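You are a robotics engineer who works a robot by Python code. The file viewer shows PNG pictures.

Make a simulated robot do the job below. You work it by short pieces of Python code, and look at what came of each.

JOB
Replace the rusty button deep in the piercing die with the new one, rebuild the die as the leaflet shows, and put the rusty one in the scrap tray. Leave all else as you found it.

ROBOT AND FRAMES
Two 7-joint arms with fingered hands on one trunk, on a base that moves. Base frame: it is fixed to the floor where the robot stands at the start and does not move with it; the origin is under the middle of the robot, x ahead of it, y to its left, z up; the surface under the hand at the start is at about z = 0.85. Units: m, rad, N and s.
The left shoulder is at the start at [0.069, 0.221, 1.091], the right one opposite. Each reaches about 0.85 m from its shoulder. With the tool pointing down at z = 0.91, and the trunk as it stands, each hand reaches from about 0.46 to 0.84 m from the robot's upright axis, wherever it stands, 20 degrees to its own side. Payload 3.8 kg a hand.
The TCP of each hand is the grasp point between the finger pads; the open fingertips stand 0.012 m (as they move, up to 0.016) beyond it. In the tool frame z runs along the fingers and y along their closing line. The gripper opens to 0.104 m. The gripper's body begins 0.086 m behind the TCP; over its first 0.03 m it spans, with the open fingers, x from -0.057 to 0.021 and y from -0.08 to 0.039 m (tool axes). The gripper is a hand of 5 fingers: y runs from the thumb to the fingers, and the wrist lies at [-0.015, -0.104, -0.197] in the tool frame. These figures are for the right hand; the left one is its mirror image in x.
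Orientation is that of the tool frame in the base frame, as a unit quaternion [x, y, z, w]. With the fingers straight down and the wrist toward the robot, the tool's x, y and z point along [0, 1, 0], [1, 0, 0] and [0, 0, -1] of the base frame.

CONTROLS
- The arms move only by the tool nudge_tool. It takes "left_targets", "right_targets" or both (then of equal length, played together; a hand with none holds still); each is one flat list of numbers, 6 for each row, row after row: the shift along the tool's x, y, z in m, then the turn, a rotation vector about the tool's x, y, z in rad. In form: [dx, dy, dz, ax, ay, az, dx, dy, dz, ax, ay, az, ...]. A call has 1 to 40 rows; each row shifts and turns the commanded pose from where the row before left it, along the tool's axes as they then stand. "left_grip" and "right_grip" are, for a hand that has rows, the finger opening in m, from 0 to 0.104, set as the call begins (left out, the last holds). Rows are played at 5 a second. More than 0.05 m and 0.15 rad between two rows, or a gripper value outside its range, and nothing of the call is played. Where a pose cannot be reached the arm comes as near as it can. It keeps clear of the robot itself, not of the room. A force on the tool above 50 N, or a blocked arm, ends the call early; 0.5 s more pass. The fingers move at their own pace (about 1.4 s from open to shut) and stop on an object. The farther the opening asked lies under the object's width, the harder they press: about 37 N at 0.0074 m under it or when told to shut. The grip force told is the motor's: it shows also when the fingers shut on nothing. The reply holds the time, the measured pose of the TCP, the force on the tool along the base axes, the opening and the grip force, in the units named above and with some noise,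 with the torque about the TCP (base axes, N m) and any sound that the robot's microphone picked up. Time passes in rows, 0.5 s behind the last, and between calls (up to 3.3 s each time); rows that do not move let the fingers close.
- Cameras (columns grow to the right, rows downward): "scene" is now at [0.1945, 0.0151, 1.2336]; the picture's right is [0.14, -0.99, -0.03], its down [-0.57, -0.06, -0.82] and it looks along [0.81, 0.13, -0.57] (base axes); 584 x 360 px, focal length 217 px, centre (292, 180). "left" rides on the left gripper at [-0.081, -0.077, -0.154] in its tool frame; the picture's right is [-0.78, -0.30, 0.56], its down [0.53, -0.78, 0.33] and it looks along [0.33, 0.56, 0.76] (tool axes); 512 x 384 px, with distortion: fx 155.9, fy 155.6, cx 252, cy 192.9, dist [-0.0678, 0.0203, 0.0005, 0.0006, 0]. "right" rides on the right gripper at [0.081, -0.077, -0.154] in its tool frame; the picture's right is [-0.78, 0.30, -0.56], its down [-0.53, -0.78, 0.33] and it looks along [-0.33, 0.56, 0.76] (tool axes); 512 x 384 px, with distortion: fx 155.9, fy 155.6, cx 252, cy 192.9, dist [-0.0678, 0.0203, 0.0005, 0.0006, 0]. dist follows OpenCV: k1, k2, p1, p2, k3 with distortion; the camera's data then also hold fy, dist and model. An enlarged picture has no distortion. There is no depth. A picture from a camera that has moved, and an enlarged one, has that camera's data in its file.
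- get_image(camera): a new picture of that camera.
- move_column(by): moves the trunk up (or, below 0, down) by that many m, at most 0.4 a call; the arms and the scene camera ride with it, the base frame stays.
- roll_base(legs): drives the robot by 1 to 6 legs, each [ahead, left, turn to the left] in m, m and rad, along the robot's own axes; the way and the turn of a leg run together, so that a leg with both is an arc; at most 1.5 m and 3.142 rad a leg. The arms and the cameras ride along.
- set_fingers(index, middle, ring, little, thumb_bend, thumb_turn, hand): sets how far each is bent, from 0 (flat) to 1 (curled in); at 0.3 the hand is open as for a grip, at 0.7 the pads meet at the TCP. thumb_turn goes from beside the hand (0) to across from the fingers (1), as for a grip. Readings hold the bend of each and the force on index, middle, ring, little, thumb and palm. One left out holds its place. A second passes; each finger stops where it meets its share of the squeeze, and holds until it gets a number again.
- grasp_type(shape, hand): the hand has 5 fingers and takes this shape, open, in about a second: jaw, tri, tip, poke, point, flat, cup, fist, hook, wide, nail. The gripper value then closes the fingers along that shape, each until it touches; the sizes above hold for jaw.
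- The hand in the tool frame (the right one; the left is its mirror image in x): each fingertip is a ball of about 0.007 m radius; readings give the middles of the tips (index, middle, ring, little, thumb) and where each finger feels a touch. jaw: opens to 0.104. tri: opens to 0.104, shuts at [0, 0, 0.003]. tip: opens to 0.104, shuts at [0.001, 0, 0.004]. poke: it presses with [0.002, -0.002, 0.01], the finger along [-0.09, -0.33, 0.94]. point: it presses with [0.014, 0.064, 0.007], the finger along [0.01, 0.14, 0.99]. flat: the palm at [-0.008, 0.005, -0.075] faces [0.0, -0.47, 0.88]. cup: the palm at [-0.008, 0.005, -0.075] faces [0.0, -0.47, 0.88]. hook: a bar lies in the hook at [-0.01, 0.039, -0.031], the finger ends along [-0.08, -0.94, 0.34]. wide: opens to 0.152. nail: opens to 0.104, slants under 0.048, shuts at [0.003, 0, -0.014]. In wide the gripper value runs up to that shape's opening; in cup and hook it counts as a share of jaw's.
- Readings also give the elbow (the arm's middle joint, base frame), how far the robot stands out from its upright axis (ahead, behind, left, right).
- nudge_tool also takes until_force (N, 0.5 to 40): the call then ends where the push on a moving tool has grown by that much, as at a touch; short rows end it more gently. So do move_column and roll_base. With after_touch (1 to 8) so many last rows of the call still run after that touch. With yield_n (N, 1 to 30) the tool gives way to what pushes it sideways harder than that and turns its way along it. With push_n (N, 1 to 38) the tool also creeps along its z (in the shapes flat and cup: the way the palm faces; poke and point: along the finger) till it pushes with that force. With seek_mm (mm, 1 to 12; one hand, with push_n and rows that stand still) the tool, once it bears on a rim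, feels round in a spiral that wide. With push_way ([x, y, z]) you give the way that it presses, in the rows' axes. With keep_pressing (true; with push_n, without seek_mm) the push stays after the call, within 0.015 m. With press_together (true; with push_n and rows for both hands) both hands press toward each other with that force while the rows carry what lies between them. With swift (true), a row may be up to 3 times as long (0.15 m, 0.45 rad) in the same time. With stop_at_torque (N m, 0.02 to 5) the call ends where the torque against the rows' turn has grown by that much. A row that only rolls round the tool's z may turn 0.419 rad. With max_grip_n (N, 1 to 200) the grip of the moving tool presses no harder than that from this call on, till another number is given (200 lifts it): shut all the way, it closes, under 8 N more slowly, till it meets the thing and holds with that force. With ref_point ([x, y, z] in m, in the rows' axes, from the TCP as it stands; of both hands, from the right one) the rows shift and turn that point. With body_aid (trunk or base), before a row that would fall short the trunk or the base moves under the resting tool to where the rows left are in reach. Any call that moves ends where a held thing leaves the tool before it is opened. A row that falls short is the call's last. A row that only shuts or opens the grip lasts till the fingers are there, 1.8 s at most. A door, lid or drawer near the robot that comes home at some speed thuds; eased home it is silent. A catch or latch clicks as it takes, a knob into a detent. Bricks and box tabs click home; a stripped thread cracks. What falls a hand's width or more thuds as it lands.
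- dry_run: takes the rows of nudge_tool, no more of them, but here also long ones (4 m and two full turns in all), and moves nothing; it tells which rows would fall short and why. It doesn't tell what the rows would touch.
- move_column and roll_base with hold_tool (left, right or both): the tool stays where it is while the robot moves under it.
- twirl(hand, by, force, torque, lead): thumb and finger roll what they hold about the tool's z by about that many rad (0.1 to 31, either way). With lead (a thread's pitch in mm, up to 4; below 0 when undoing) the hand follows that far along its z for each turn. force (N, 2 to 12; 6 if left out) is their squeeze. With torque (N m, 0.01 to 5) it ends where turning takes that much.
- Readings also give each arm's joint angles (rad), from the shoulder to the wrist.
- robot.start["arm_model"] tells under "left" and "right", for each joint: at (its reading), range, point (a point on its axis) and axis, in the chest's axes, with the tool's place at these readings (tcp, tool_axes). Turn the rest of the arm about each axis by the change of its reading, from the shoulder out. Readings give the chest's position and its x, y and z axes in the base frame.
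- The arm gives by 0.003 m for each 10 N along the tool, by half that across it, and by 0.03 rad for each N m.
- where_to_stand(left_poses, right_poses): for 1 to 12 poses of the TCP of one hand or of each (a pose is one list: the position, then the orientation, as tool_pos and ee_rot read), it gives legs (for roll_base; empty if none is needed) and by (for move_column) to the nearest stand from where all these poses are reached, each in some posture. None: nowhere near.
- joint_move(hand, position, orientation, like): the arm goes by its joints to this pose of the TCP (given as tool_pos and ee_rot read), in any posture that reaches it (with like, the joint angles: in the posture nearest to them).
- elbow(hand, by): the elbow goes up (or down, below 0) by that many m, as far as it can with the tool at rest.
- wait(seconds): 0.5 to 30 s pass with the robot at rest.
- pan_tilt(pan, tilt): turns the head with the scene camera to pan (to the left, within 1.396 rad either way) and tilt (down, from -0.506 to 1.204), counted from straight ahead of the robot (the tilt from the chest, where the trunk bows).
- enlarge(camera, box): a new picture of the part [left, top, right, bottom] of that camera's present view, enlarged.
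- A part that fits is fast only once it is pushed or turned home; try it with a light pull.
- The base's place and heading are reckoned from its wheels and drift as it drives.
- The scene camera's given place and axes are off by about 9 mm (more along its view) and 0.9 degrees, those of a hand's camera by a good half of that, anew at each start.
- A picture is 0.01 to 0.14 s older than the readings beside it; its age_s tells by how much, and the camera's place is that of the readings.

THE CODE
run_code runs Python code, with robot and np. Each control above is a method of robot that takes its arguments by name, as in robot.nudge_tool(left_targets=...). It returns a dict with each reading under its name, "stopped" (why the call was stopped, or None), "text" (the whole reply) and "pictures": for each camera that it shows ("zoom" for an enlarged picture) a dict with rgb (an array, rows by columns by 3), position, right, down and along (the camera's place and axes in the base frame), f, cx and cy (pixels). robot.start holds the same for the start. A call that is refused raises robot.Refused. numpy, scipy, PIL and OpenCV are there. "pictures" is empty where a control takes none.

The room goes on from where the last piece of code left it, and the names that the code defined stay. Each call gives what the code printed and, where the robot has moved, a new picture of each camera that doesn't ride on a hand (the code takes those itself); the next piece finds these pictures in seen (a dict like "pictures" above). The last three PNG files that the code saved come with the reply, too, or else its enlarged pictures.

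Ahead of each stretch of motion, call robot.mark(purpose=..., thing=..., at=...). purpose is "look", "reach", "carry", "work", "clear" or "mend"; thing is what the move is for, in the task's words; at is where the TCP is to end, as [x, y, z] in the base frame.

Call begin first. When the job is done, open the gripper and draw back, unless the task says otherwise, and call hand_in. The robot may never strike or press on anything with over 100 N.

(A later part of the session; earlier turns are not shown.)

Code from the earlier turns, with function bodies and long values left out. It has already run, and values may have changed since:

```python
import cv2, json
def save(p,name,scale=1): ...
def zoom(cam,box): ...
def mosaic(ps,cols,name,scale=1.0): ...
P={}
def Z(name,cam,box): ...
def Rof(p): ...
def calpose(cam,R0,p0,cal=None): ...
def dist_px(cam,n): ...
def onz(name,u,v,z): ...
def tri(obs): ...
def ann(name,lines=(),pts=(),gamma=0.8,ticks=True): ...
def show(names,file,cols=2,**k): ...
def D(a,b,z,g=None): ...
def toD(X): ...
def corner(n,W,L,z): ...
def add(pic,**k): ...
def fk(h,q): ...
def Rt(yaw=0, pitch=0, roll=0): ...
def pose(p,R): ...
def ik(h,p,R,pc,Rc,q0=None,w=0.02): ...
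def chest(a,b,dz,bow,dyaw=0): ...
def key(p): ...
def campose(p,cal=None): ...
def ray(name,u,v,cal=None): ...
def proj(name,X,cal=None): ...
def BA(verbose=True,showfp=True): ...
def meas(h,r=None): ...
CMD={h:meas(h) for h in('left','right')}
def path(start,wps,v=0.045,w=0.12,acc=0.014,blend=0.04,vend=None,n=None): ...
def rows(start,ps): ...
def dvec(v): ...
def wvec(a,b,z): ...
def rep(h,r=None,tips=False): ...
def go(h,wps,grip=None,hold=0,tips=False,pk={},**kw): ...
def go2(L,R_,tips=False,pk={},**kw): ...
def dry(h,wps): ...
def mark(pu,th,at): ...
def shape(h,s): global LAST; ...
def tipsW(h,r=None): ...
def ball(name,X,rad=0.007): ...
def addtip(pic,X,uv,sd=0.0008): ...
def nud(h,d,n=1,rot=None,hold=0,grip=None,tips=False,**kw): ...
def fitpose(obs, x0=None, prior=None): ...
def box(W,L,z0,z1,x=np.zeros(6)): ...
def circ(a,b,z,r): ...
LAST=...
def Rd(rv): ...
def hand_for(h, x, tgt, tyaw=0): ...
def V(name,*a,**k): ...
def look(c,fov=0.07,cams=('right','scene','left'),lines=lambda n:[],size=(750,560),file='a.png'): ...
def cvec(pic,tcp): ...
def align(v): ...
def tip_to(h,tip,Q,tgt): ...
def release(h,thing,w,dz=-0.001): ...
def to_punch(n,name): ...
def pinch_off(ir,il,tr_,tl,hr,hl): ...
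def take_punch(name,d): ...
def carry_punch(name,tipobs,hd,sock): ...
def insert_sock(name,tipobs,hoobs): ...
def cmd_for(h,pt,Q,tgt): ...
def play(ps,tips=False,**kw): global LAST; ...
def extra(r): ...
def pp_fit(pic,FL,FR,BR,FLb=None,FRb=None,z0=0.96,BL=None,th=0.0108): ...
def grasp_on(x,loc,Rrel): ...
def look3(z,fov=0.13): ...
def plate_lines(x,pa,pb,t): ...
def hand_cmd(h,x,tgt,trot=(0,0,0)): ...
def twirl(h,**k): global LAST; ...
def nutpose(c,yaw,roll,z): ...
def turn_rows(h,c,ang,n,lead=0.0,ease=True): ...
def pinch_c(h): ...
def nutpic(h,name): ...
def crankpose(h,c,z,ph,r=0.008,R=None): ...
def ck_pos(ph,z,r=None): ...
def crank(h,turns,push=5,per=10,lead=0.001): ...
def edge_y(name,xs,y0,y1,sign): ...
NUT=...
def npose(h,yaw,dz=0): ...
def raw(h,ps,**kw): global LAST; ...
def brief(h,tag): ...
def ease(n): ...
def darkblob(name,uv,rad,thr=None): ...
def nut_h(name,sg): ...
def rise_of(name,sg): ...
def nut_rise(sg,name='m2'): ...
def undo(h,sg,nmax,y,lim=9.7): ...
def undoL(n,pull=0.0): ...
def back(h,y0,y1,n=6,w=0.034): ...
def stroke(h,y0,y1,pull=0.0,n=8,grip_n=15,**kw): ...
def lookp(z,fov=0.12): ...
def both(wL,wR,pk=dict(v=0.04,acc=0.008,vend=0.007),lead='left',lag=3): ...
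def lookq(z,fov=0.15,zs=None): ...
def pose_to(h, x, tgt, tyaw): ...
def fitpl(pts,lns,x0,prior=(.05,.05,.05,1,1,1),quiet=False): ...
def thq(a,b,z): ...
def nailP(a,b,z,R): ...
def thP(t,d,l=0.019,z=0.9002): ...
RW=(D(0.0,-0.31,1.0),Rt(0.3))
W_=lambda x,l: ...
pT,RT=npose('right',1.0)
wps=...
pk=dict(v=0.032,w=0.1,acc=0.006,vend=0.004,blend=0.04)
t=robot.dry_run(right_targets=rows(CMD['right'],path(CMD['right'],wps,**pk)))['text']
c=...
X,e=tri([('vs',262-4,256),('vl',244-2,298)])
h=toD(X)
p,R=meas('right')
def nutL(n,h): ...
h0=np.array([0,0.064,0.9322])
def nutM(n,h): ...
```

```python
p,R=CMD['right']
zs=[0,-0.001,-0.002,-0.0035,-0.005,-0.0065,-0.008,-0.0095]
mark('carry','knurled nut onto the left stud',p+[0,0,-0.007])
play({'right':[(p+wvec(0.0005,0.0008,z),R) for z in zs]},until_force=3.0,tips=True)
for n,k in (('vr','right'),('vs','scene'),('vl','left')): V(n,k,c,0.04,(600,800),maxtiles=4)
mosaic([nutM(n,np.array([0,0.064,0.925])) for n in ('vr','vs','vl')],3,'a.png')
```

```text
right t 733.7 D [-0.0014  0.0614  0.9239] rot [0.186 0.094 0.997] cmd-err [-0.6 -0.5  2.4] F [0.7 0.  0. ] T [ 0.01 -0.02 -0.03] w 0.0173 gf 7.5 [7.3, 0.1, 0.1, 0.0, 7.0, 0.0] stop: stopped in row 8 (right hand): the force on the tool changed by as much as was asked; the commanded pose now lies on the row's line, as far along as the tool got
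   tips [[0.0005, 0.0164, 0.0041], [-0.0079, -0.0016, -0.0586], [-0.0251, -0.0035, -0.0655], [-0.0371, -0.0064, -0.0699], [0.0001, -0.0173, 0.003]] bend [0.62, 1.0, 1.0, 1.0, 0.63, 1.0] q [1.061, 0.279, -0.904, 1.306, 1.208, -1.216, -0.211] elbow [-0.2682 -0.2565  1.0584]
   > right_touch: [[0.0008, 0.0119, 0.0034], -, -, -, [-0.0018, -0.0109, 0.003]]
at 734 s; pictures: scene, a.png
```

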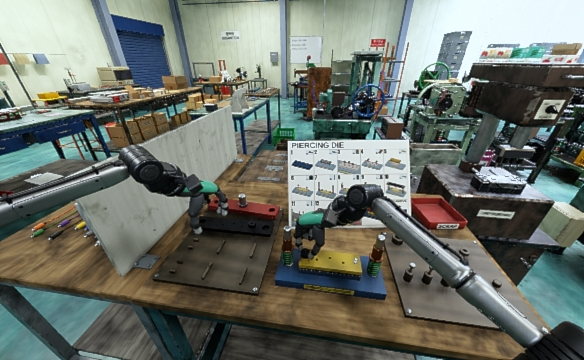

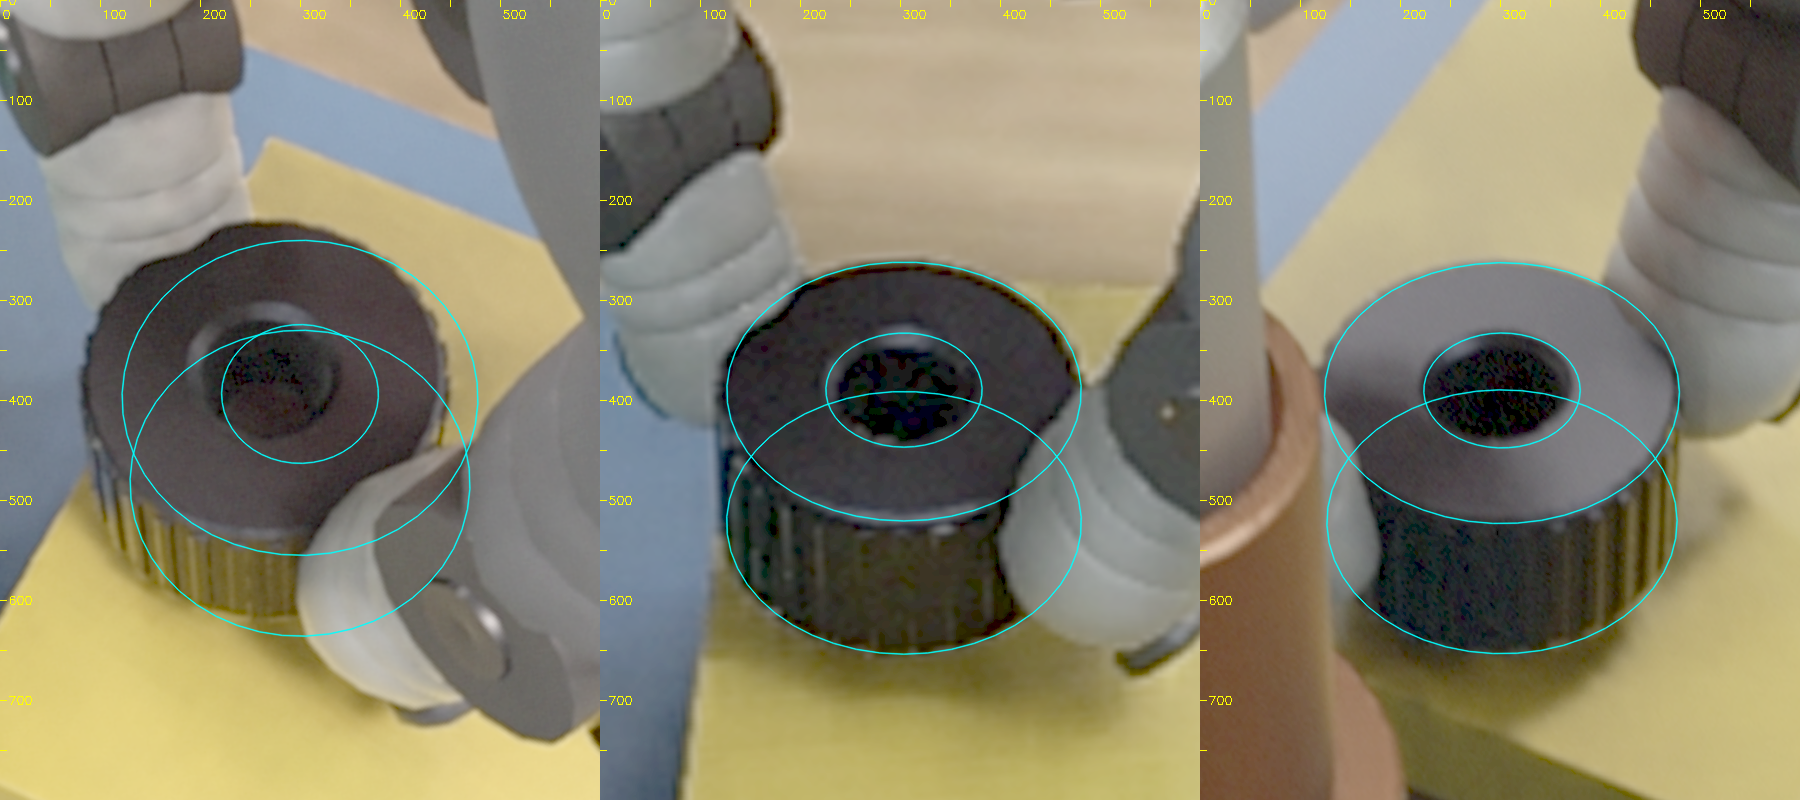

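```python
N=NUT['right']; N['PC']=np.array([0.0003,0.0018,0.0035]); p,R=meas('right'); CMD['right']=(p,R)
cc=toD(p+R@N['PC']); print(cc); N['c']=cc[:2]; N['z']=cc[2]-0.0008; N['turned']=0.0
print('rise',nut_rise(1))
mark('work','screw the knurled nut down the left stud',npose('right',-0.8)[0])
r=stroke('right',1.0,-0.8,n=12,grip_n=12,stop_at_torque=0.2)
print(r['text'].split('\n')[-3:])
print('rise',nut_rise(1))
c=D(0,0.064,0.92)
for n,k in (('vr','right'),('vs','scene'),('vl','left')): V(n,k,c,0.04,(600,800),maxtiles=4)
mosaic([nutM(n,np.array([0,0.064,0.925])) for n in ('vr','vs','vl')],3,'a.png')
```

```text
[-0.0012  0.0635  0.9205]
rise 5.169917955383289
turn t 736.8 yaw -0.80 err [ 0.7 -1.   0.4] F [-3.6 -3.1  1. ] Tz 0.02 w 0.0174 ff 11.2 11.2  []
['chest position: [0.1635, 0.2874, 1.2045]', 'chest axes: [[0.9514, -0.2958, -0.0857], [0.2969, 0.9549, 0.0003], [0.0817, -0.0257, 0.9963]]', 'head pan, tilt: [0.145, 0.405]']
rise 13.306261654426946
at 737 s; pictures: scene, a.png
```

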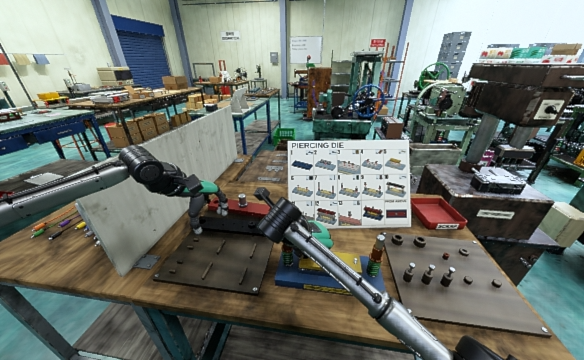

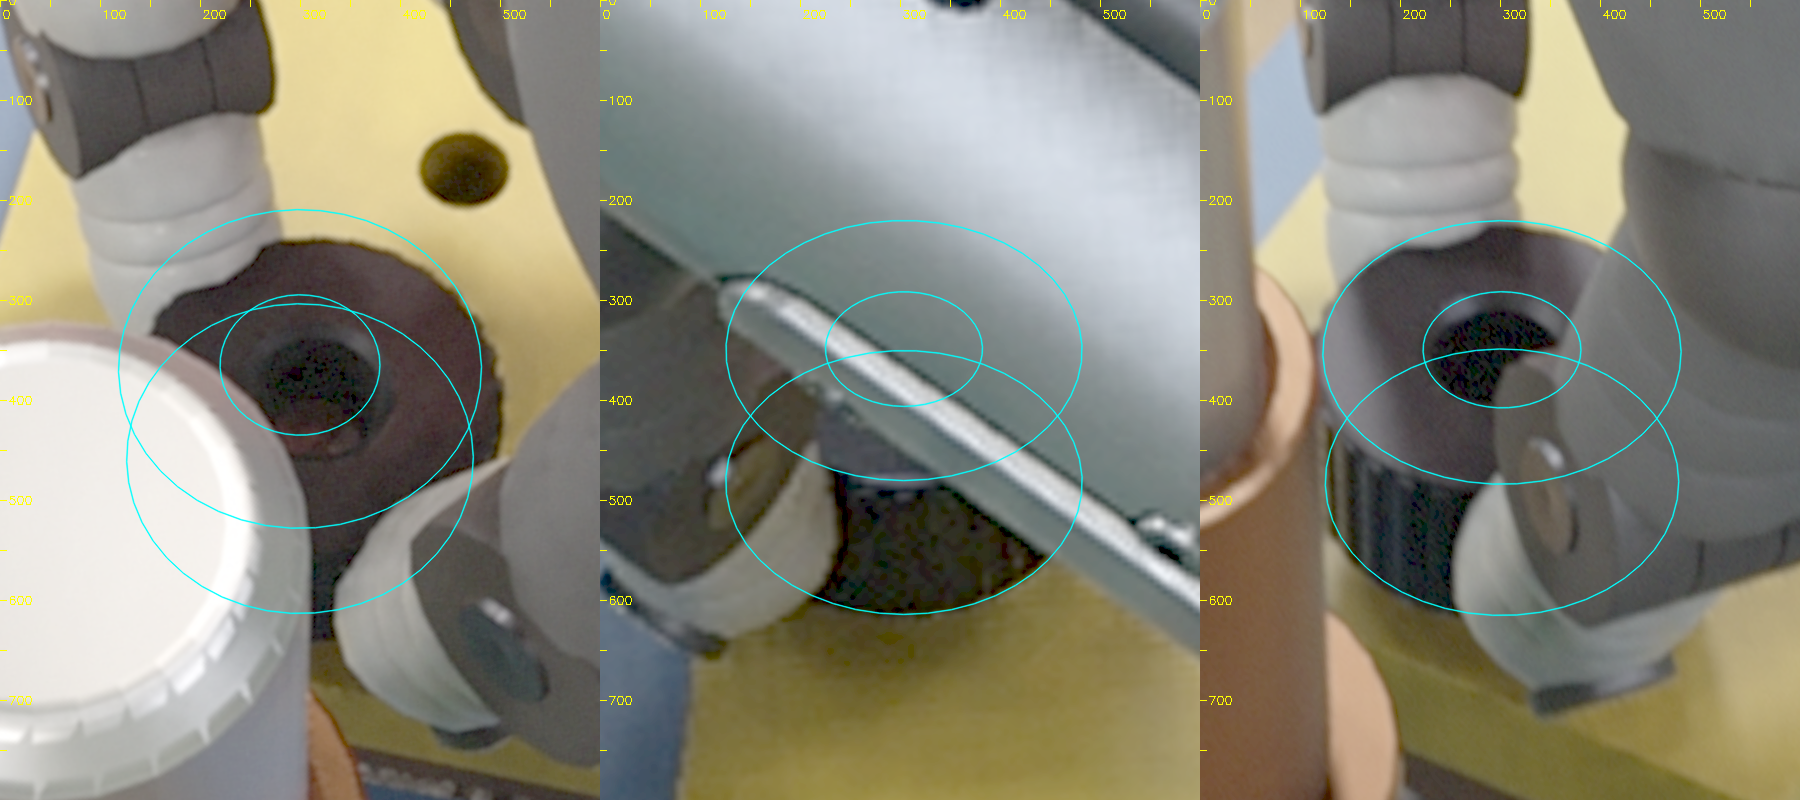

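```python
N['PC']=N['PC']+[0.0007,-0.00057,0]; N['c']=N['c']+[-0.0009,-0.0001]
for k in range(3):
    r=back('right',-0.8,1.0)
    if r['stopped']: break
    print('   rise %.2f'%nut_rise(1))
    r=stroke('right',1.0,-0.8,n=8,grip_n=15,stop_at_torque=0.2)
    if r['stopped']: break
```

```text
back t 740.1 yaw 1.00 err [ 0.8  1.8 -0.5] F [0.1 0.6 0.1] Tz 0.02 w 0.0329 ff 0.1 0.0  []
   rise 5.43
turn t 743.4 yaw -0.80 err [ 0.6 -0.4 -0.1] F [ 0.9 -1.5 -0.5] Tz 0.04 w 0.0175 ff 8.8 7.0  []
back t 746.2 yaw 1.00 err [1.3 1.  2.4] F [0.5 0.8 0.9] Tz -0.01 w 0.0366 ff 0.0 0.0  []
   rise 5.00
turn t 749.2 yaw -0.80 err [-2.4 -1.9  0. ] F [-4.7 -2.8  2. ] Tz 0.03 w 0.0205 ff 13.0 13.7  []
back t 752.8 yaw 1.00 err [ 0.1 -0.1 -1.6] F [-0.4  0.4 -0.2] Tz -0.03 w 0.0361 ff 0.0 0.0  []
   rise 4.60
turn t 756.0 yaw -0.80 err [-0.1  1.1 -0.4] F [-5.5 -0.4  0.1] Tz -0.01 w 0.0191 ff 10.7 14.3  []
at 756 s; pictures: scene, 2549_zoom.png, 2553_zoom.png, 2557_zoom.png
```

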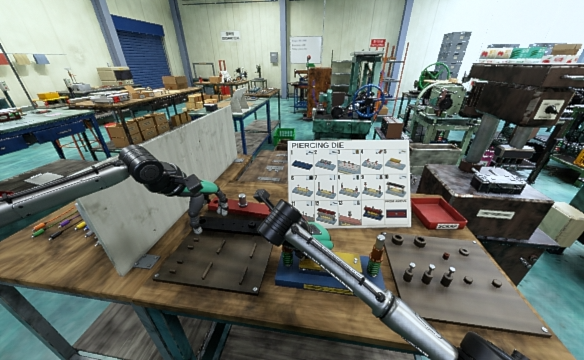

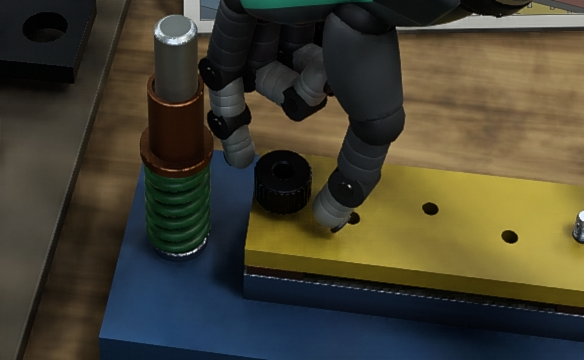

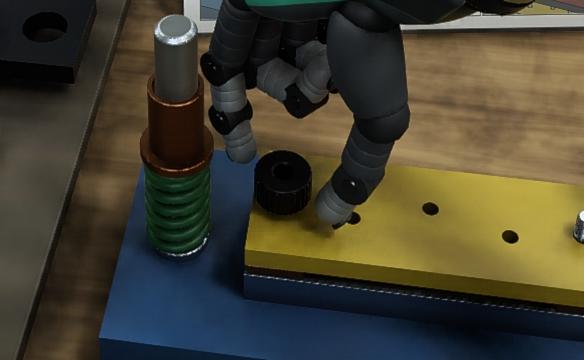

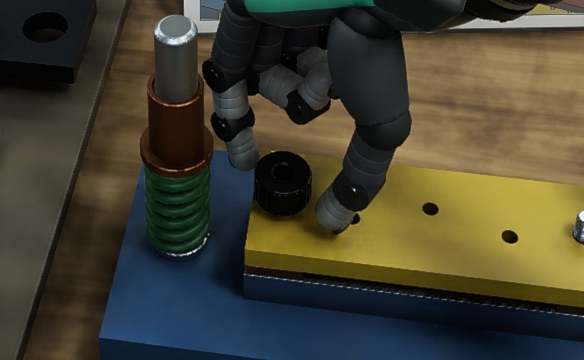

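```python
N['c']=N['c']+[-0.0008,-0.0003]
def screw(h,sg,y0,y1,kmax,zmin=0.9181,tq=0.2):
    N=NUT[h]
    for k in range(kmax):
        N['z']=max(N['z'],zmin)
        r=back(h,y1,y0)
        if r['stopped']: return 'back stopped'
        rs=nut_rise(sg); print('   rise %.2f'%rs)
        r=stroke(h,y0,y1,n=8 if rs>0.9 else 12,grip_n=15,stop_at_torque=tq)
        if r['stopped']: return r['stopped']
print(screw('right',1,1.0,-0.8,7))
look(D(0,0.064,0.915),0.05,cams=('left',),size=(600,500))
```

```text
back t 759.1 yaw 1.01 err [ 0.6 -0.8  1.6] F [-0.5 -0.7  0.5] Tz 0.03 w 0.0359 ff 0.1 0.1  []
   rise 4.19
turn t 762.4 yaw -0.80 err [-0.6  1.1  0.7] F [-0.6  0.2  0.3] Tz 0.04 w 0.021 ff 13.1 13.7  []
back t 765.1 yaw 1.00 err [-1.7  0.6 -0.4] F [-0.6  0.2  0.2] Tz 0.02 w 0.0358 ff 0.0 0.0  []
   rise 0.19
turn t 769.3 yaw -0.80 err [-0.   1.2 -1.2] F [1.1 3.3 0.7] Tz 0.02 w 0.02 ff 12.0 13.9  []
back t 772.2 yaw 1.01 err [-0.   0.5  0.8] F [-0.4 -0.2  0.3] Tz 0.01 w 0.0352 ff 0.0 0.1  []
   rise -2.25
turn t 776.3 yaw -0.80 err [ 1.   0.3 -0.8] F [-0.6 -0.1  0.9] Tz 0.01 w 0.021 ff 12.6 13.0  []
back t 779.0 yaw 1.01 err [ 0.8  0.1 -0. ] F [ 0.9 -0.   0. ] Tz -0.01 w 0.0363 ff 0.1 0.0  []
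   rise 3.03
turn t 782.3 yaw -0.80 err [ 0.3  0.3 -0.1] F [-2.2 -1.1  0.7] Tz 0.01 w 0.019 ff 12.2 12.8  []
back t 785.0 yaw 1.00 err [-0.7 -0.1 -1. ] F [0.6 0.1 0.4] Tz -0.01 w 0.0351 ff 0.1 0.0  []
   rise -0.28
turn t 788.9 yaw -0.80 err [-1.8 -0.4 -0.1] F [-2.7 -0.5  0.3] Tz 0.02 w 0.0179 ff 11.2 13.4  []
back t 791.7 yaw 1.00 err [1.  0.3 1.5] F [-0.1  1.2  0.6] Tz 0.02 w 0.0343 ff 0.1 0.0  []
   rise 2.52
turn t 794.8 yaw -0.80 err [ 2.3 -1.4  0.1] F [1.7 1.5 2.4] Tz 0.00 w 0.0179 ff 10.2 9.7  []
back t 797.5 yaw 1.01 err [ 0.5 -0.2 -0.3] F [-0.1  0.7  0.3] Tz -0.02 w 0.0342 ff 0.0 0.0  []
   rise 5.76
turn t 800.7 yaw -0.80 err [-0.   0.8 -0.2] F [ 1.3  1.  -0.2] Tz 0.02 w 0.0201 ff 12.7 13.3  []
None
at 801 s; pictures: scene, a.png
```

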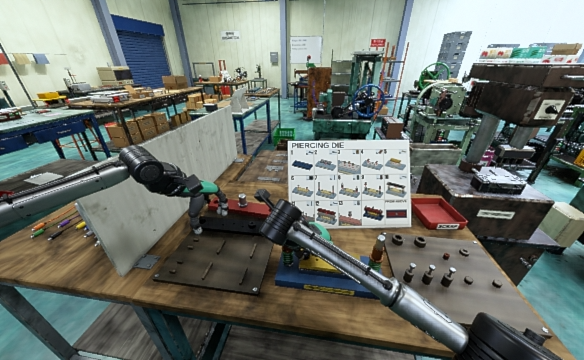

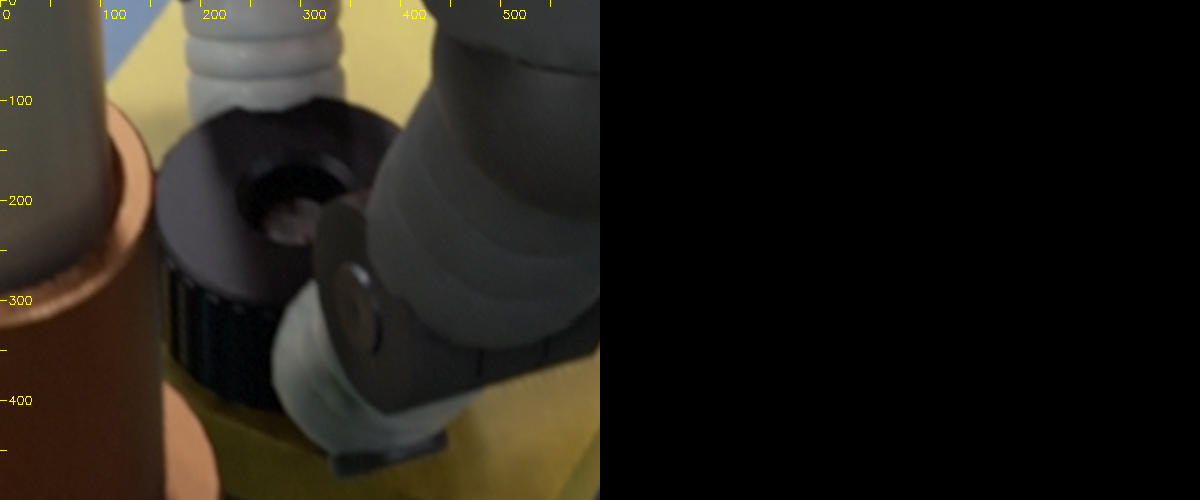

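```python
def nut_rise(sg,name='m2'):
    V(name,'scene',D(0,sg*0.04,0.915),0.11,(1375,560),maxtiles=4)
    ref=D(0.005,0,0.9065); q=proj(name,ref); off=darkblob(name,q,60)-q
    if np.abs(off).max()>12: off=np.zeros(2)
    c=proj(name,circ(0,sg*0.064,0.920,0.012))+off; i=np.argmin(c[:,1]); s=(proj(name,D(0.012,sg*.064,.920))-proj(name,D(0.012,sg*.064,.921)))[1]
    g=P[name]['rgb'].astype(float).mean(2)[:,int(c[i,0])-8:int(c[i,0])+9].mean(1); y0=int(c[i,1])
    lo=np.median(g[y0+5:y0+25]); j=y0+10
    hi=g[max(0,y0-70):y0].max()
    while j>0 and g[j]<0.5*(lo+hi): j-=1
    return (c[i,1]-j-1)/s
print(screw('right',1,1.0,-0.8,7))
mosaic([ann('m2',gamma=.6)],1,'a.png')
```

```text
back t 803.5 yaw 1.00 err [ 1.3  0.8 -0.2] F [-0.5  0.2  0.3] Tz -0.01 w 0.0359 ff 0.0 0.0  []
   rise 1.30
turn t 806.8 yaw -0.80 err [-0.3 -0.5  0.4] F [1.1 2.8 0.3] Tz 0.03 w 0.0173 ff 9.4 10.3  []
back t 809.8 yaw 1.01 err [ 0.3 -0.   0.6] F [0.2 0.3 0.6] Tz -0.01 w 0.0321 ff 0.0 0.1  []
   rise 0.99
turn t 812.8 yaw -0.80 err [-1.5 -0.4 -0.1] F [-2.5 -1.6  0.5] Tz 0.04 w 0.0188 ff 12.0 13.6  []
back t 815.5 yaw 1.00 err [-0.5 -0.1  1. ] F [ 0.1 -0.7  1. ] Tz -0.01 w 0.0331 ff 0.1 0.0  []
   rise 0.76
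turn t 819.5 yaw -0.80 err [ 1.2 -0.  -0.3] F [ 2.6  3.1 -0.1] Tz -0.01 w 0.0193 ff 13.7 13.1  []
back t 823.2 yaw 1.00 err [ 0.2 -0.  -0.8] F [-0.2  0.4  0.1] Tz -0.01 w 0.0342 ff 0.0 0.1  []
   rise 0.15
STOP stopped in row 13 (right hand): the torque grew by the amount asked; the commanded pose is now the measured one
turn t 828.0 yaw -0.66 err [0. 0. 0.] F [ 0.8  2.4 -0.1] Tz 0.17 w 0.0187 ff 15.1 15.1  []
stopped in row 13 (right hand): the torque grew by the amount asked; the commanded pose is now the measured one
at 828 s; pictures: scene, a.png
```

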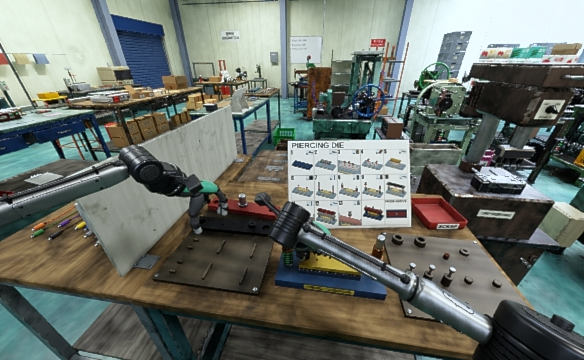

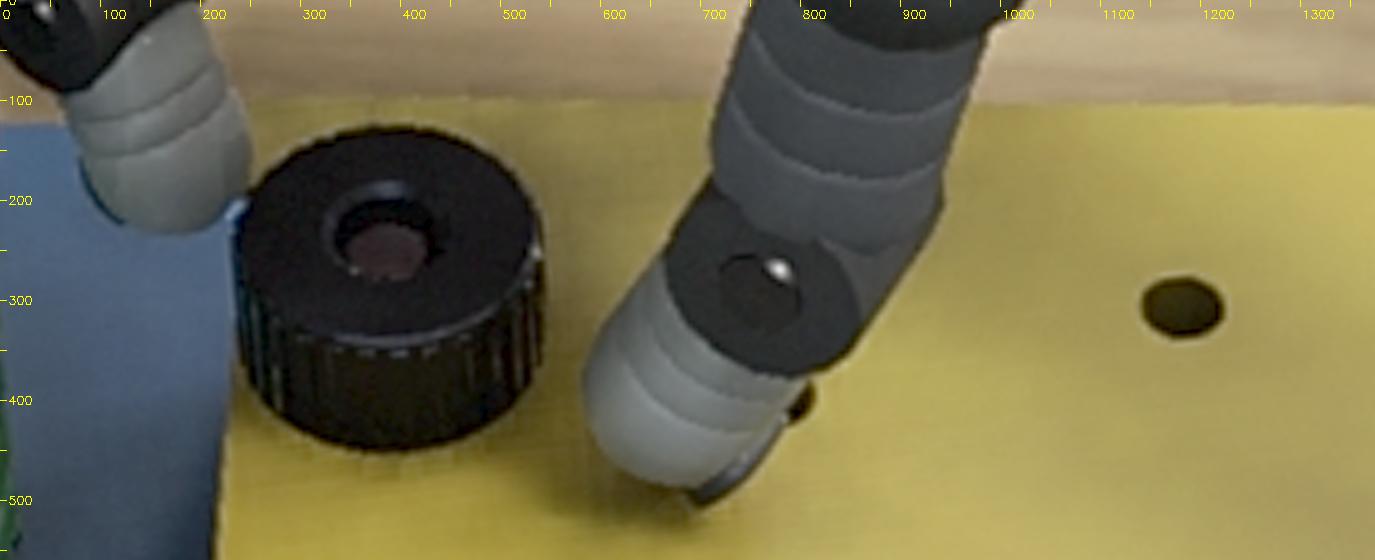

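```python
print(LAST['text'][-600:])
CMD['right']=meas('right')
release('right','knurled nut on the left stud',0.034,dz=0.0)
mark('reach','second knurled nut',D(0.1223,0.2485,0.895))
shape('left','tip')
p,R=CMD['right']
wR=[(p+wvec(0,-0.004,0.06),R),(D(0.01,-0.02,1.035),Rt(-0.2,0,0.08)),(D(0.01,-0.18,1.035),Rt(0.15)),RW]
Rl=Rt(-0.35,0,-0.2); NL=NUT['left']; PCl=NL['PC']
wL=[(D(0.1223,0.2495,0.95)-Rl@PCl,Rl),(D(0.1223,0.2485,0.912)-Rl@PCl,Rl)]
A=path(CMD['right'],wR,v=0.04,acc=0.007,vend=0.008,blend=0.035); B=path(CMD['left'],wL,v=0.03,acc=0.007,vend=0.005,blend=0.035)
n=max(len(A),len(B)+5); A=A+[A[-1]]*(n-len(A)); B=[CMD['left']]*(n-len(B))+B
print(n,'min cam',min(np.linalg.norm(a[0]+a[1]@[0.081,-0.077,-0.154]-b[0]-b[1]@[-0.081,-0.077,-0.154]) for a,b in zip(A,B)).round(3),robot.dry_run(left_targets=rows(CMD['left'],B),right_targets=rows(CMD['right'],A))['text'].split('\n')[0])
play({'left':B,'right':A},left_grip=0.036,tips=True)
look(D(0.1223,0.2485,0.9),0.08,cams=('left','scene'),lines=lambda n:[circ(0.1223,0.2485,0.8965,0.012),circ(0.1223,0.2485,0.8835,0.012)])
T=tipsW('left'); print([toD(T[i]).round(4) for i in (0,4)])
```

```text
.01, 0.0029]]
right_joint angles: [1.147, 0.147, -1.244, 1.504, 0.356, -1.745, 1.827]
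right_elbow: [0.3783, -0.0262, 1.0678]
right joints allow a turn about the tool's z of: [1.396, -3.316]
trunk travel left (down, up): [-0.277, 0.179]
robot x, y, heading: [0.1723, 0.287, -0.301]
stands out: [0.624, 0.381, 0.554, 0.351]
chest position: [0.1658, 0.2866, 1.2053]
chest axes: [[0.9513, -0.2958, -0.0865], [0.2969, 0.9549, -0.0003], [0.0827, -0.0254, 0.9963]]
head pan, tilt: [0.145, 0.405]
stopped in row 13 (right hand): the torque grew by the amount asked; the commanded pose is now the measured one
right t 829.8 D [-0.0042  0.0632  0.9214] rot [ 0.191 -0.064 -0.656] cmd-err [-0.9  0.5  1.1] F [ 0.6 -0.3  0.2] T [-0.01 -0.03 -0.02] w 0.0336 gf 0.1 [0.1, 0.0, 0.0, 0.1, 0.0, 0.1] stop: None
   > left_mean force: [-0.16, 0.07, -0.03]
   > right_mean force: [0.45, 0.28, -0.11]
left t 830.6 D [-0.0004  0.3115  0.9978] rot [-0.007  0.    -0.299] cmd-err [-0.4  1.1 -1.1] F [-0.5 -0.1 -0.2] T [-0.02  0.03  0.02] w 0.0982 gf 0.1 [0.1, 0.0, 0.0, 0.0, 0.0, 0.0] stop: None
   tips [[-0.0004, 0.058, 0.003], [0.0095, -0.0037, -0.0423], [0.025, -0.0064, -0.0561], [0.0365, -0.0086, -0.0618], [0.0003, -0.0592, 0.0016]] bend [0.3, 0.9, 0.95, 0.96, 0.34, 1.0] q [1.401, 1.21, -1.286, 1.785, 1.312, -1.011, 0.309] elbow [-0.3882  0.5041  1.1785]
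19 min cam 0.13 every row is in reach
left t 835.0 D [0.1248 0.2492 0.9137] rot [-0.199  0.039 -0.346] cmd-err [ 1.1 -0.1 -1.6] F [-0.4 -0.4 -0.4] T [-0.04 -0.01  0.04] w 0.0378 gf 0.0 [0.0, 0.0, 0.0, 0.0, 0.0, 0.0] stop: None
   tips [[0.0003, 0.0243, 0.0035], [0.0082, -0.0038, -0.0471], [0.0246, -0.0079, -0.0549], [0.0353, -0.0083, -0.0615], [-0.0004, -0.0256, 0.0033]] bend [0.56, 0.93, 0.95, 0.96, 0.55, 1.0] q [1.314, 0.651, -1.222, 0.972, 1.527, -0.902, -0.094] elbow [-0.2777  0.3987  1.1284]
right t 835.0 D [-0.0008 -0.3104  0.9991] rot [0.002 0.003 0.297] cmd-err [-0.8 -0.4 -0.9] F [ 0.7 -0.3  0.1] T [-0.01  0.01 -0.01] w 0.0336 gf 0.0 [0.0, 0.0, 0.1, 0.1, 0.1, 0.1] stop: None
   tips [[0.0001, 0.0243, 0.004], [-0.0088, -0.0036, -0.0483], [-0.0245, -0.0069, -0.0554], [-0.0364, -0.0081, -0.0619], [-0.0005, -0.0251, 0.0025]] bend [0.56, 0.93, 0.95, 0.96, 0.57, 1.0] q [1.023, 1.208, -0.822, 1.738, 1.293, -1.108, 0.15] elbow [-0.3999 -0.4619  1.1453]
[array([0.1475, 0.2405, 0.9101]), array([0.1003, 0.2569, 0.9106])]
at 835 s; pictures: scene, a.png
```

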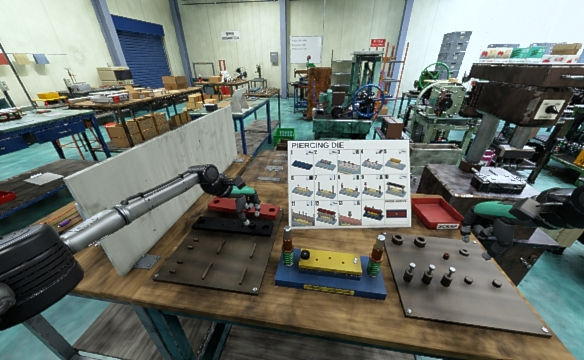

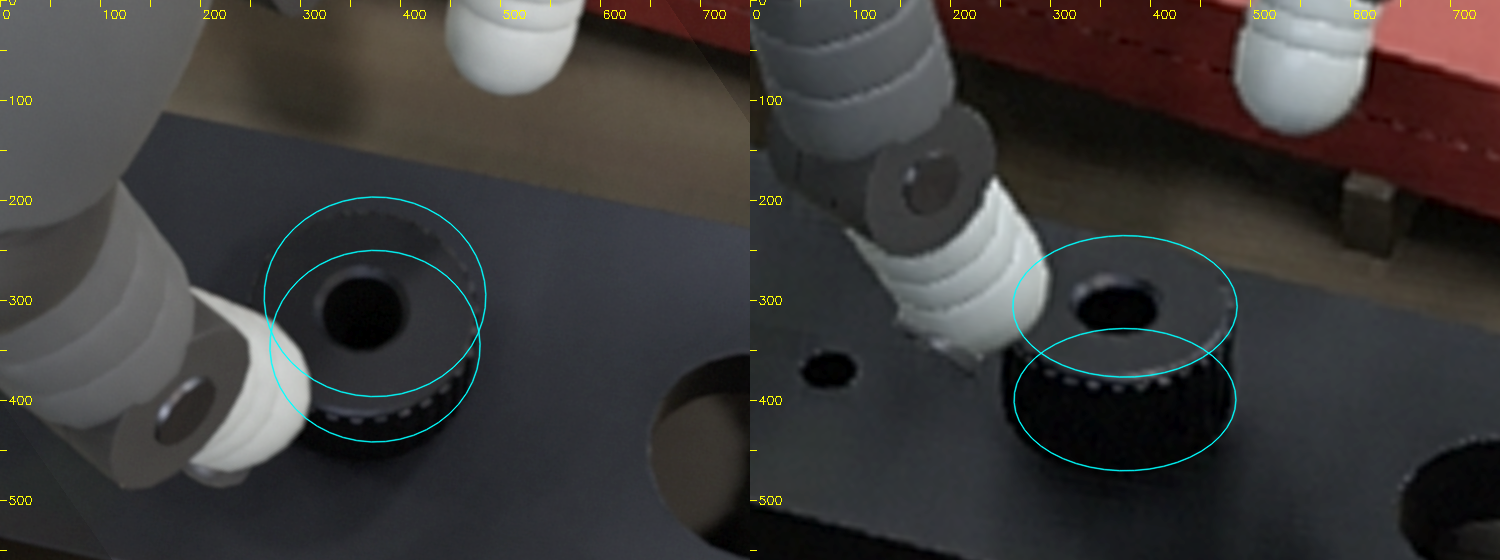

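```python
hn=(toD(onz('vl',361,308,0.8965))*0.7+toD(onz('vs',366,304,0.8965))*0.3); print(hn)
go('left',[(D(hn[0],hn[1],0.8932)-Rl@PCl,Rl)],pk=dict(v=0.007,acc=0.004,vend=0.002),until_force=3)
p,R=CMD['left']
play({'left':[(p,R)]*2},left_grip=0.0,max_grip_n=8,tips=True)
T=tipsW('left'); print([toD(T[i]).round(4) for i in (0,4)])
look(D(0.1223,0.2485,0.893),0.06,cams=('left','scene'))
```

```text
[0.1209 0.2496 0.8965]
left t 836.3 D [0.1215 0.2514 0.8961] rot [-0.199  0.039 -0.344] cmd-err [-0.8  1.1 -0.4] F [-0.8  0.2  0.7] T [0.04 0.   0.01] w 0.0382 gf 0.1 [0.0, 0.0, 0.0, 0.2, 0.7, 0.0] stop: None
   > left_touch: [-, -, -, -, [0.0063, -0.0279, 0.0115]]
left t 837.7 D [0.1216 0.2514 0.8963] rot [-0.197  0.038 -0.344] cmd-err [-0.4  0.7 -0.1] F [-0.4  0.1  1.4] T [ 0.01  0.07 -0.01] w 0.0193 gf 7.8 [3.4, 0.0, 0.0, 0.0, 5.2, 0.0] stop: None
   tips [[-0.0007, 0.0147, 0.004], [0.0088, -0.0029, -0.0477], [0.0257, -0.007, -0.0564], [0.0353, -0.0083, -0.0615], [-0.0004, -0.0186, 0.0035]] bend [0.64, 0.93, 0.95, 0.97, 0.62, 1.0] q [1.304, 0.654, -1.262, 0.963, 1.559, -0.859, -0.112] elbow [-0.2802  0.3992  1.1222]
   > left_mean force: [0.05, -0.1, 1.25]
   > left_touch: [[-0.0001, 0.0093, 0.004], -, -, -, [0.0019, -0.0159, 0.0061]]
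   > right_mean force: [-0.09, -0.28, -0.01]
[array([0.1349, 0.245 , 0.8925]), array([0.1037, 0.2567, 0.893 ])]
at 838 s; pictures: scene, a.png
```

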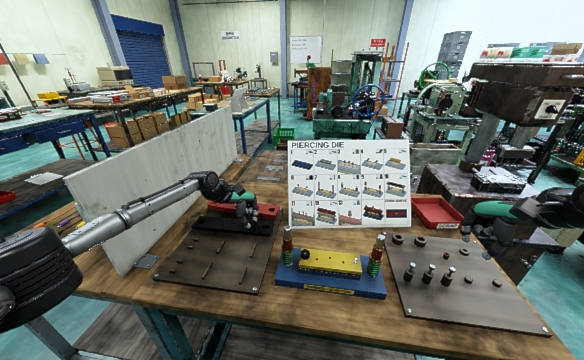

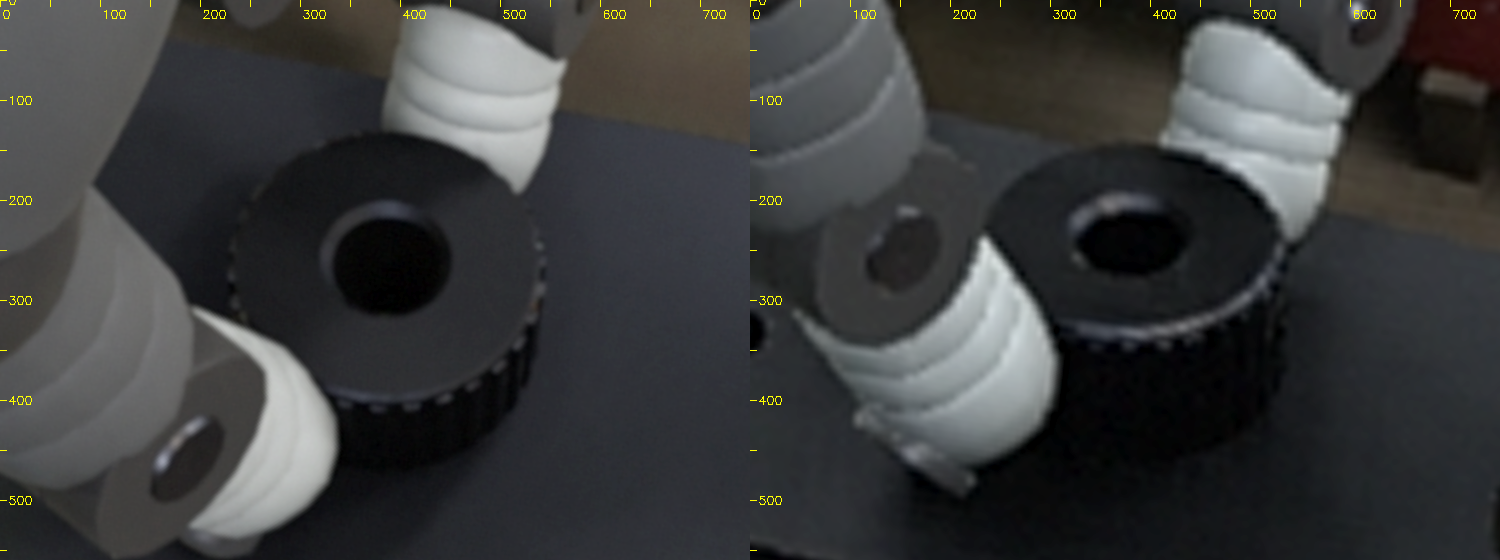

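```python
X,e=tri([('vl',387,258),('vs',380,234)]); p,R=meas('left'); print(toD(X),e,R.T@(X-p), R.T@(onz('vl',387,258,0.8965)-p))
mark('carry','second knurled nut to the right stud',D(0,-0.064,0.934))
go('left',[(p+[0,0,0.02],R)],pk=dict(v=0.012,acc=0.005,vend=0.012),tips=True)
ff=LAST['left_finger forces']
NL.update(c=np.array([0.0,-0.064]),z=0.9318,turned=0.0,pitch=0.00125)
pT,RT=npose('left',0.8)
wps=[(p+wvec(-0.005,-0.01,0.06),R),(D(0.10,0.10,0.965),Rt(-0.2,0,-0.2)),(pT+wvec(0.03,0.025,0.022),Rt(0.65,0,-0.2)),(pT,RT)]
pk=dict(v=0.032,w=0.1,acc=0.008,vend=0.004,blend=0.04)
t=robot.dry_run(left_targets=rows(CMD['left'],path(CMD['left'],wps,**pk)))['text']; print(t.split('\n')[0],toD(pT))
if 'every row is in reach' in t and min(ff[0],ff[4])>5:
    go('left',wps,pk=pk,tips=True)
    c=D(0,-0.064,0.924)
    L=[circ(0,-0.064,0.918,0.0038),circ(0,-0.064,0.9065,0.0043)]
    for n,k in (('vr','right'),('vs','scene'),('vl','left')): V(n,k,c,0.04,(600,800),maxtiles=4)
    mosaic([ann(n,gamma=.45,lines=L) for n in ('vr','vs','vl')],3,'a.png')
```

```text
[0.1212 0.2475 0.8989] [0.0002 0.0002] [-0.0043  0.001  -0.0018] [-0.0032  0.0023  0.0004]
left t 838.8 D [0.1222 0.2519 0.9166] rot [-0.197  0.038 -0.344] cmd-err [0.6 0.5 0.3] F [ 0.8  0.1 -0.6] T [-0.03 -0.02 -0.01] w 0.0168 gf 3.3 [3.4, 0.1, 0.0, 0.0, 3.6, 0.0] stop: None
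   tips [[-0.0007, 0.0147, 0.004], [0.0094, -0.0022, -0.0557], [0.0257, -0.0065, -0.0627], [0.036, -0.0057, -0.0684], [-0.0004, -0.0186, 0.0035]] bend [0.63, 0.99, 1.0, 1.0, 0.62, 1.0] q [1.328, 0.674, -1.255, 1.002, 1.546, -0.892, -0.08] elbow [-0.2806  0.4038  1.1302]
   > left_touch: [[-0.0003, 0.0108, 0.0044], -, -, -, [-0.0006, -0.0124, 0.0035]]
every row is in reach [-0.0002 -0.0625  0.9351]
at 839 s; pictures: scene
```

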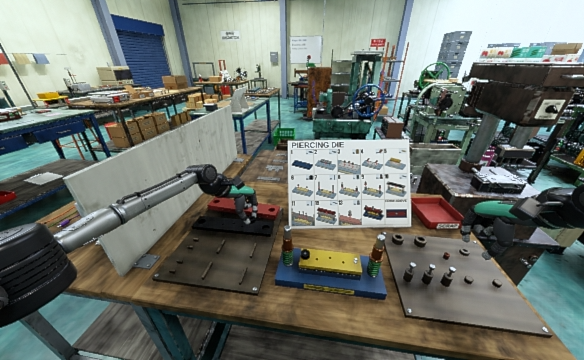

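```python
nud('left',(0,0,0.004),2,grip=0.0,max_grip_n=8.5,tips=True)
p,R=meas('left'); look(p+[0,0,-0.002],0.06,cams=('left','scene'))
```

```text
left t 839.6 D [0.1226 0.2501 0.9203] rot [-0.197  0.038 -0.344] cmd-err [ 0.8 -1.5 -0.1] F [ 1.  -0.9  0.4] T [-0.04 -0.    0.01] w 0.0165 gf 3.7 [3.6, 0.0, 0.0, 0.1, 3.6, 0.0] stop: None
   tips [[-0.0007, 0.0147, 0.004], [0.0092, -0.0027, -0.0551], [0.0257, -0.0065, -0.0627], [0.036, -0.0057, -0.0684], [-0.0004, -0.0186, 0.0035]] bend [0.63, 0.98, 1.0, 1.0, 0.62, 1.0] q [1.335, 0.674, -1.251, 1.0, 1.546, -0.899, -0.08] elbow [-0.2801  0.4024  1.1337]
   > left_touch: [[0.0, 0.0095, 0.0041], -, -, -, [-0.0002, -0.0125, 0.0034]]
at 840 s; pictures: scene, a.png
```

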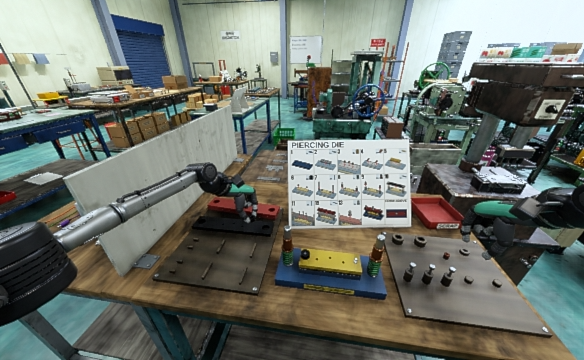

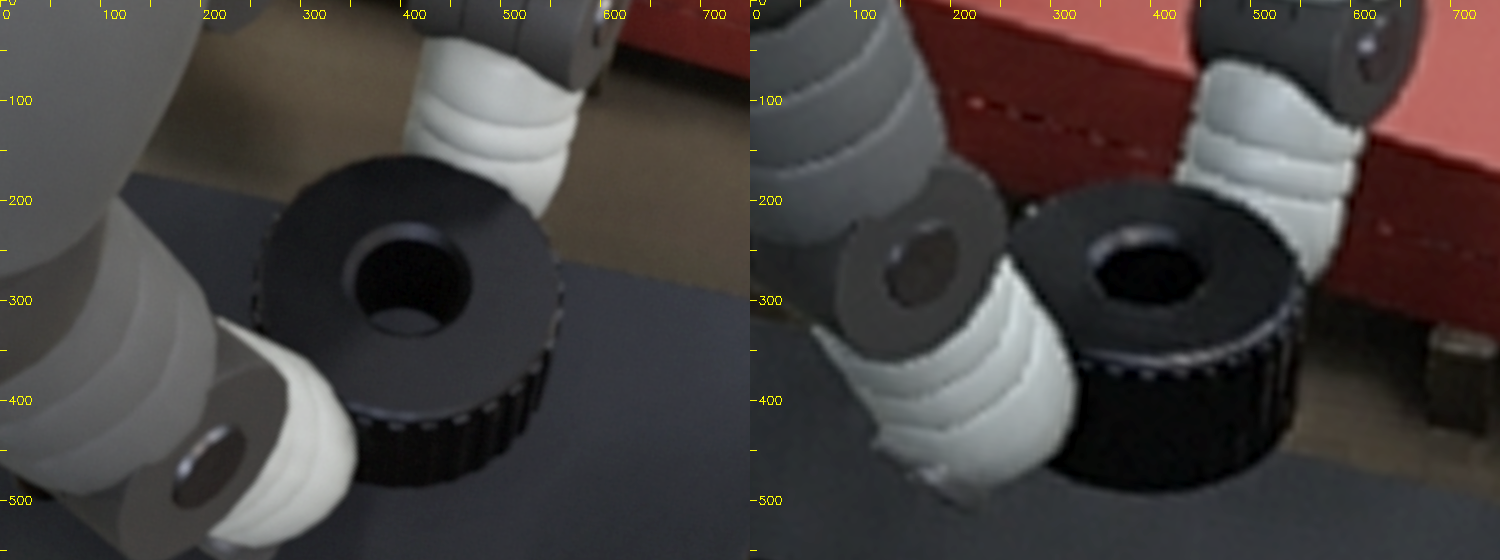

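```python
wps=[(p+wvec(-0.005,-0.012,0.04),R),(D(0.10,0.10,0.965),Rt(-0.2,0,-0.2)),(pT+wvec(0.03,0.025,0.022),Rt(0.65,0,-0.2)),(pT,RT)]
pk=dict(v=0.028,w=0.1,acc=0.005,vend=0.004,blend=0.04)
go('left',wps,pk=pk,tips=True)
c=D(0,-0.064,0.924)
L=[circ(0,-0.064,0.918,0.0038),circ(0,-0.064,0.9065,0.0043)]
for n,k in (('vr','right'),('vs','scene'),('vl','left')): V(n,k,c,0.04,(600,800),maxtiles=4)
mosaic([ann(n,gamma=.45,lines=L) for n in ('vr','vs','vl')],3,'a.png')
```

```text
left t 844.8 D [-0.0013 -0.0615  0.9351] rot [-0.191 -0.079  0.799] cmd-err [-1.1  0.9 -0. ] F [0.1 0.1 0. ] T [0.01 0.03 0.  ] w 0.0165 gf 3.3 [3.5, 0.0, 0.0, 0.0, 3.5, 0.0] stop: None
   tips [[-0.0007, 0.0147, 0.004], [0.0092, -0.0027, -0.0551], [0.0257, -0.0065, -0.0627], [0.036, -0.0057, -0.0684], [-0.0004, -0.0186, 0.0035]] bend [0.63, 0.98, 1.0, 1.0, 0.62, 1.0] q [1.407, -0.019, -1.491, 1.281, 0.651, -1.735, 2.098] elbow [-0.2318  0.2083  1.1307]
   > left_touch: [[0.0002, 0.0105, 0.004], -, -, -, [0.0006, -0.0131, 0.0028]]
at 845 s; pictures: scene, a.png
```

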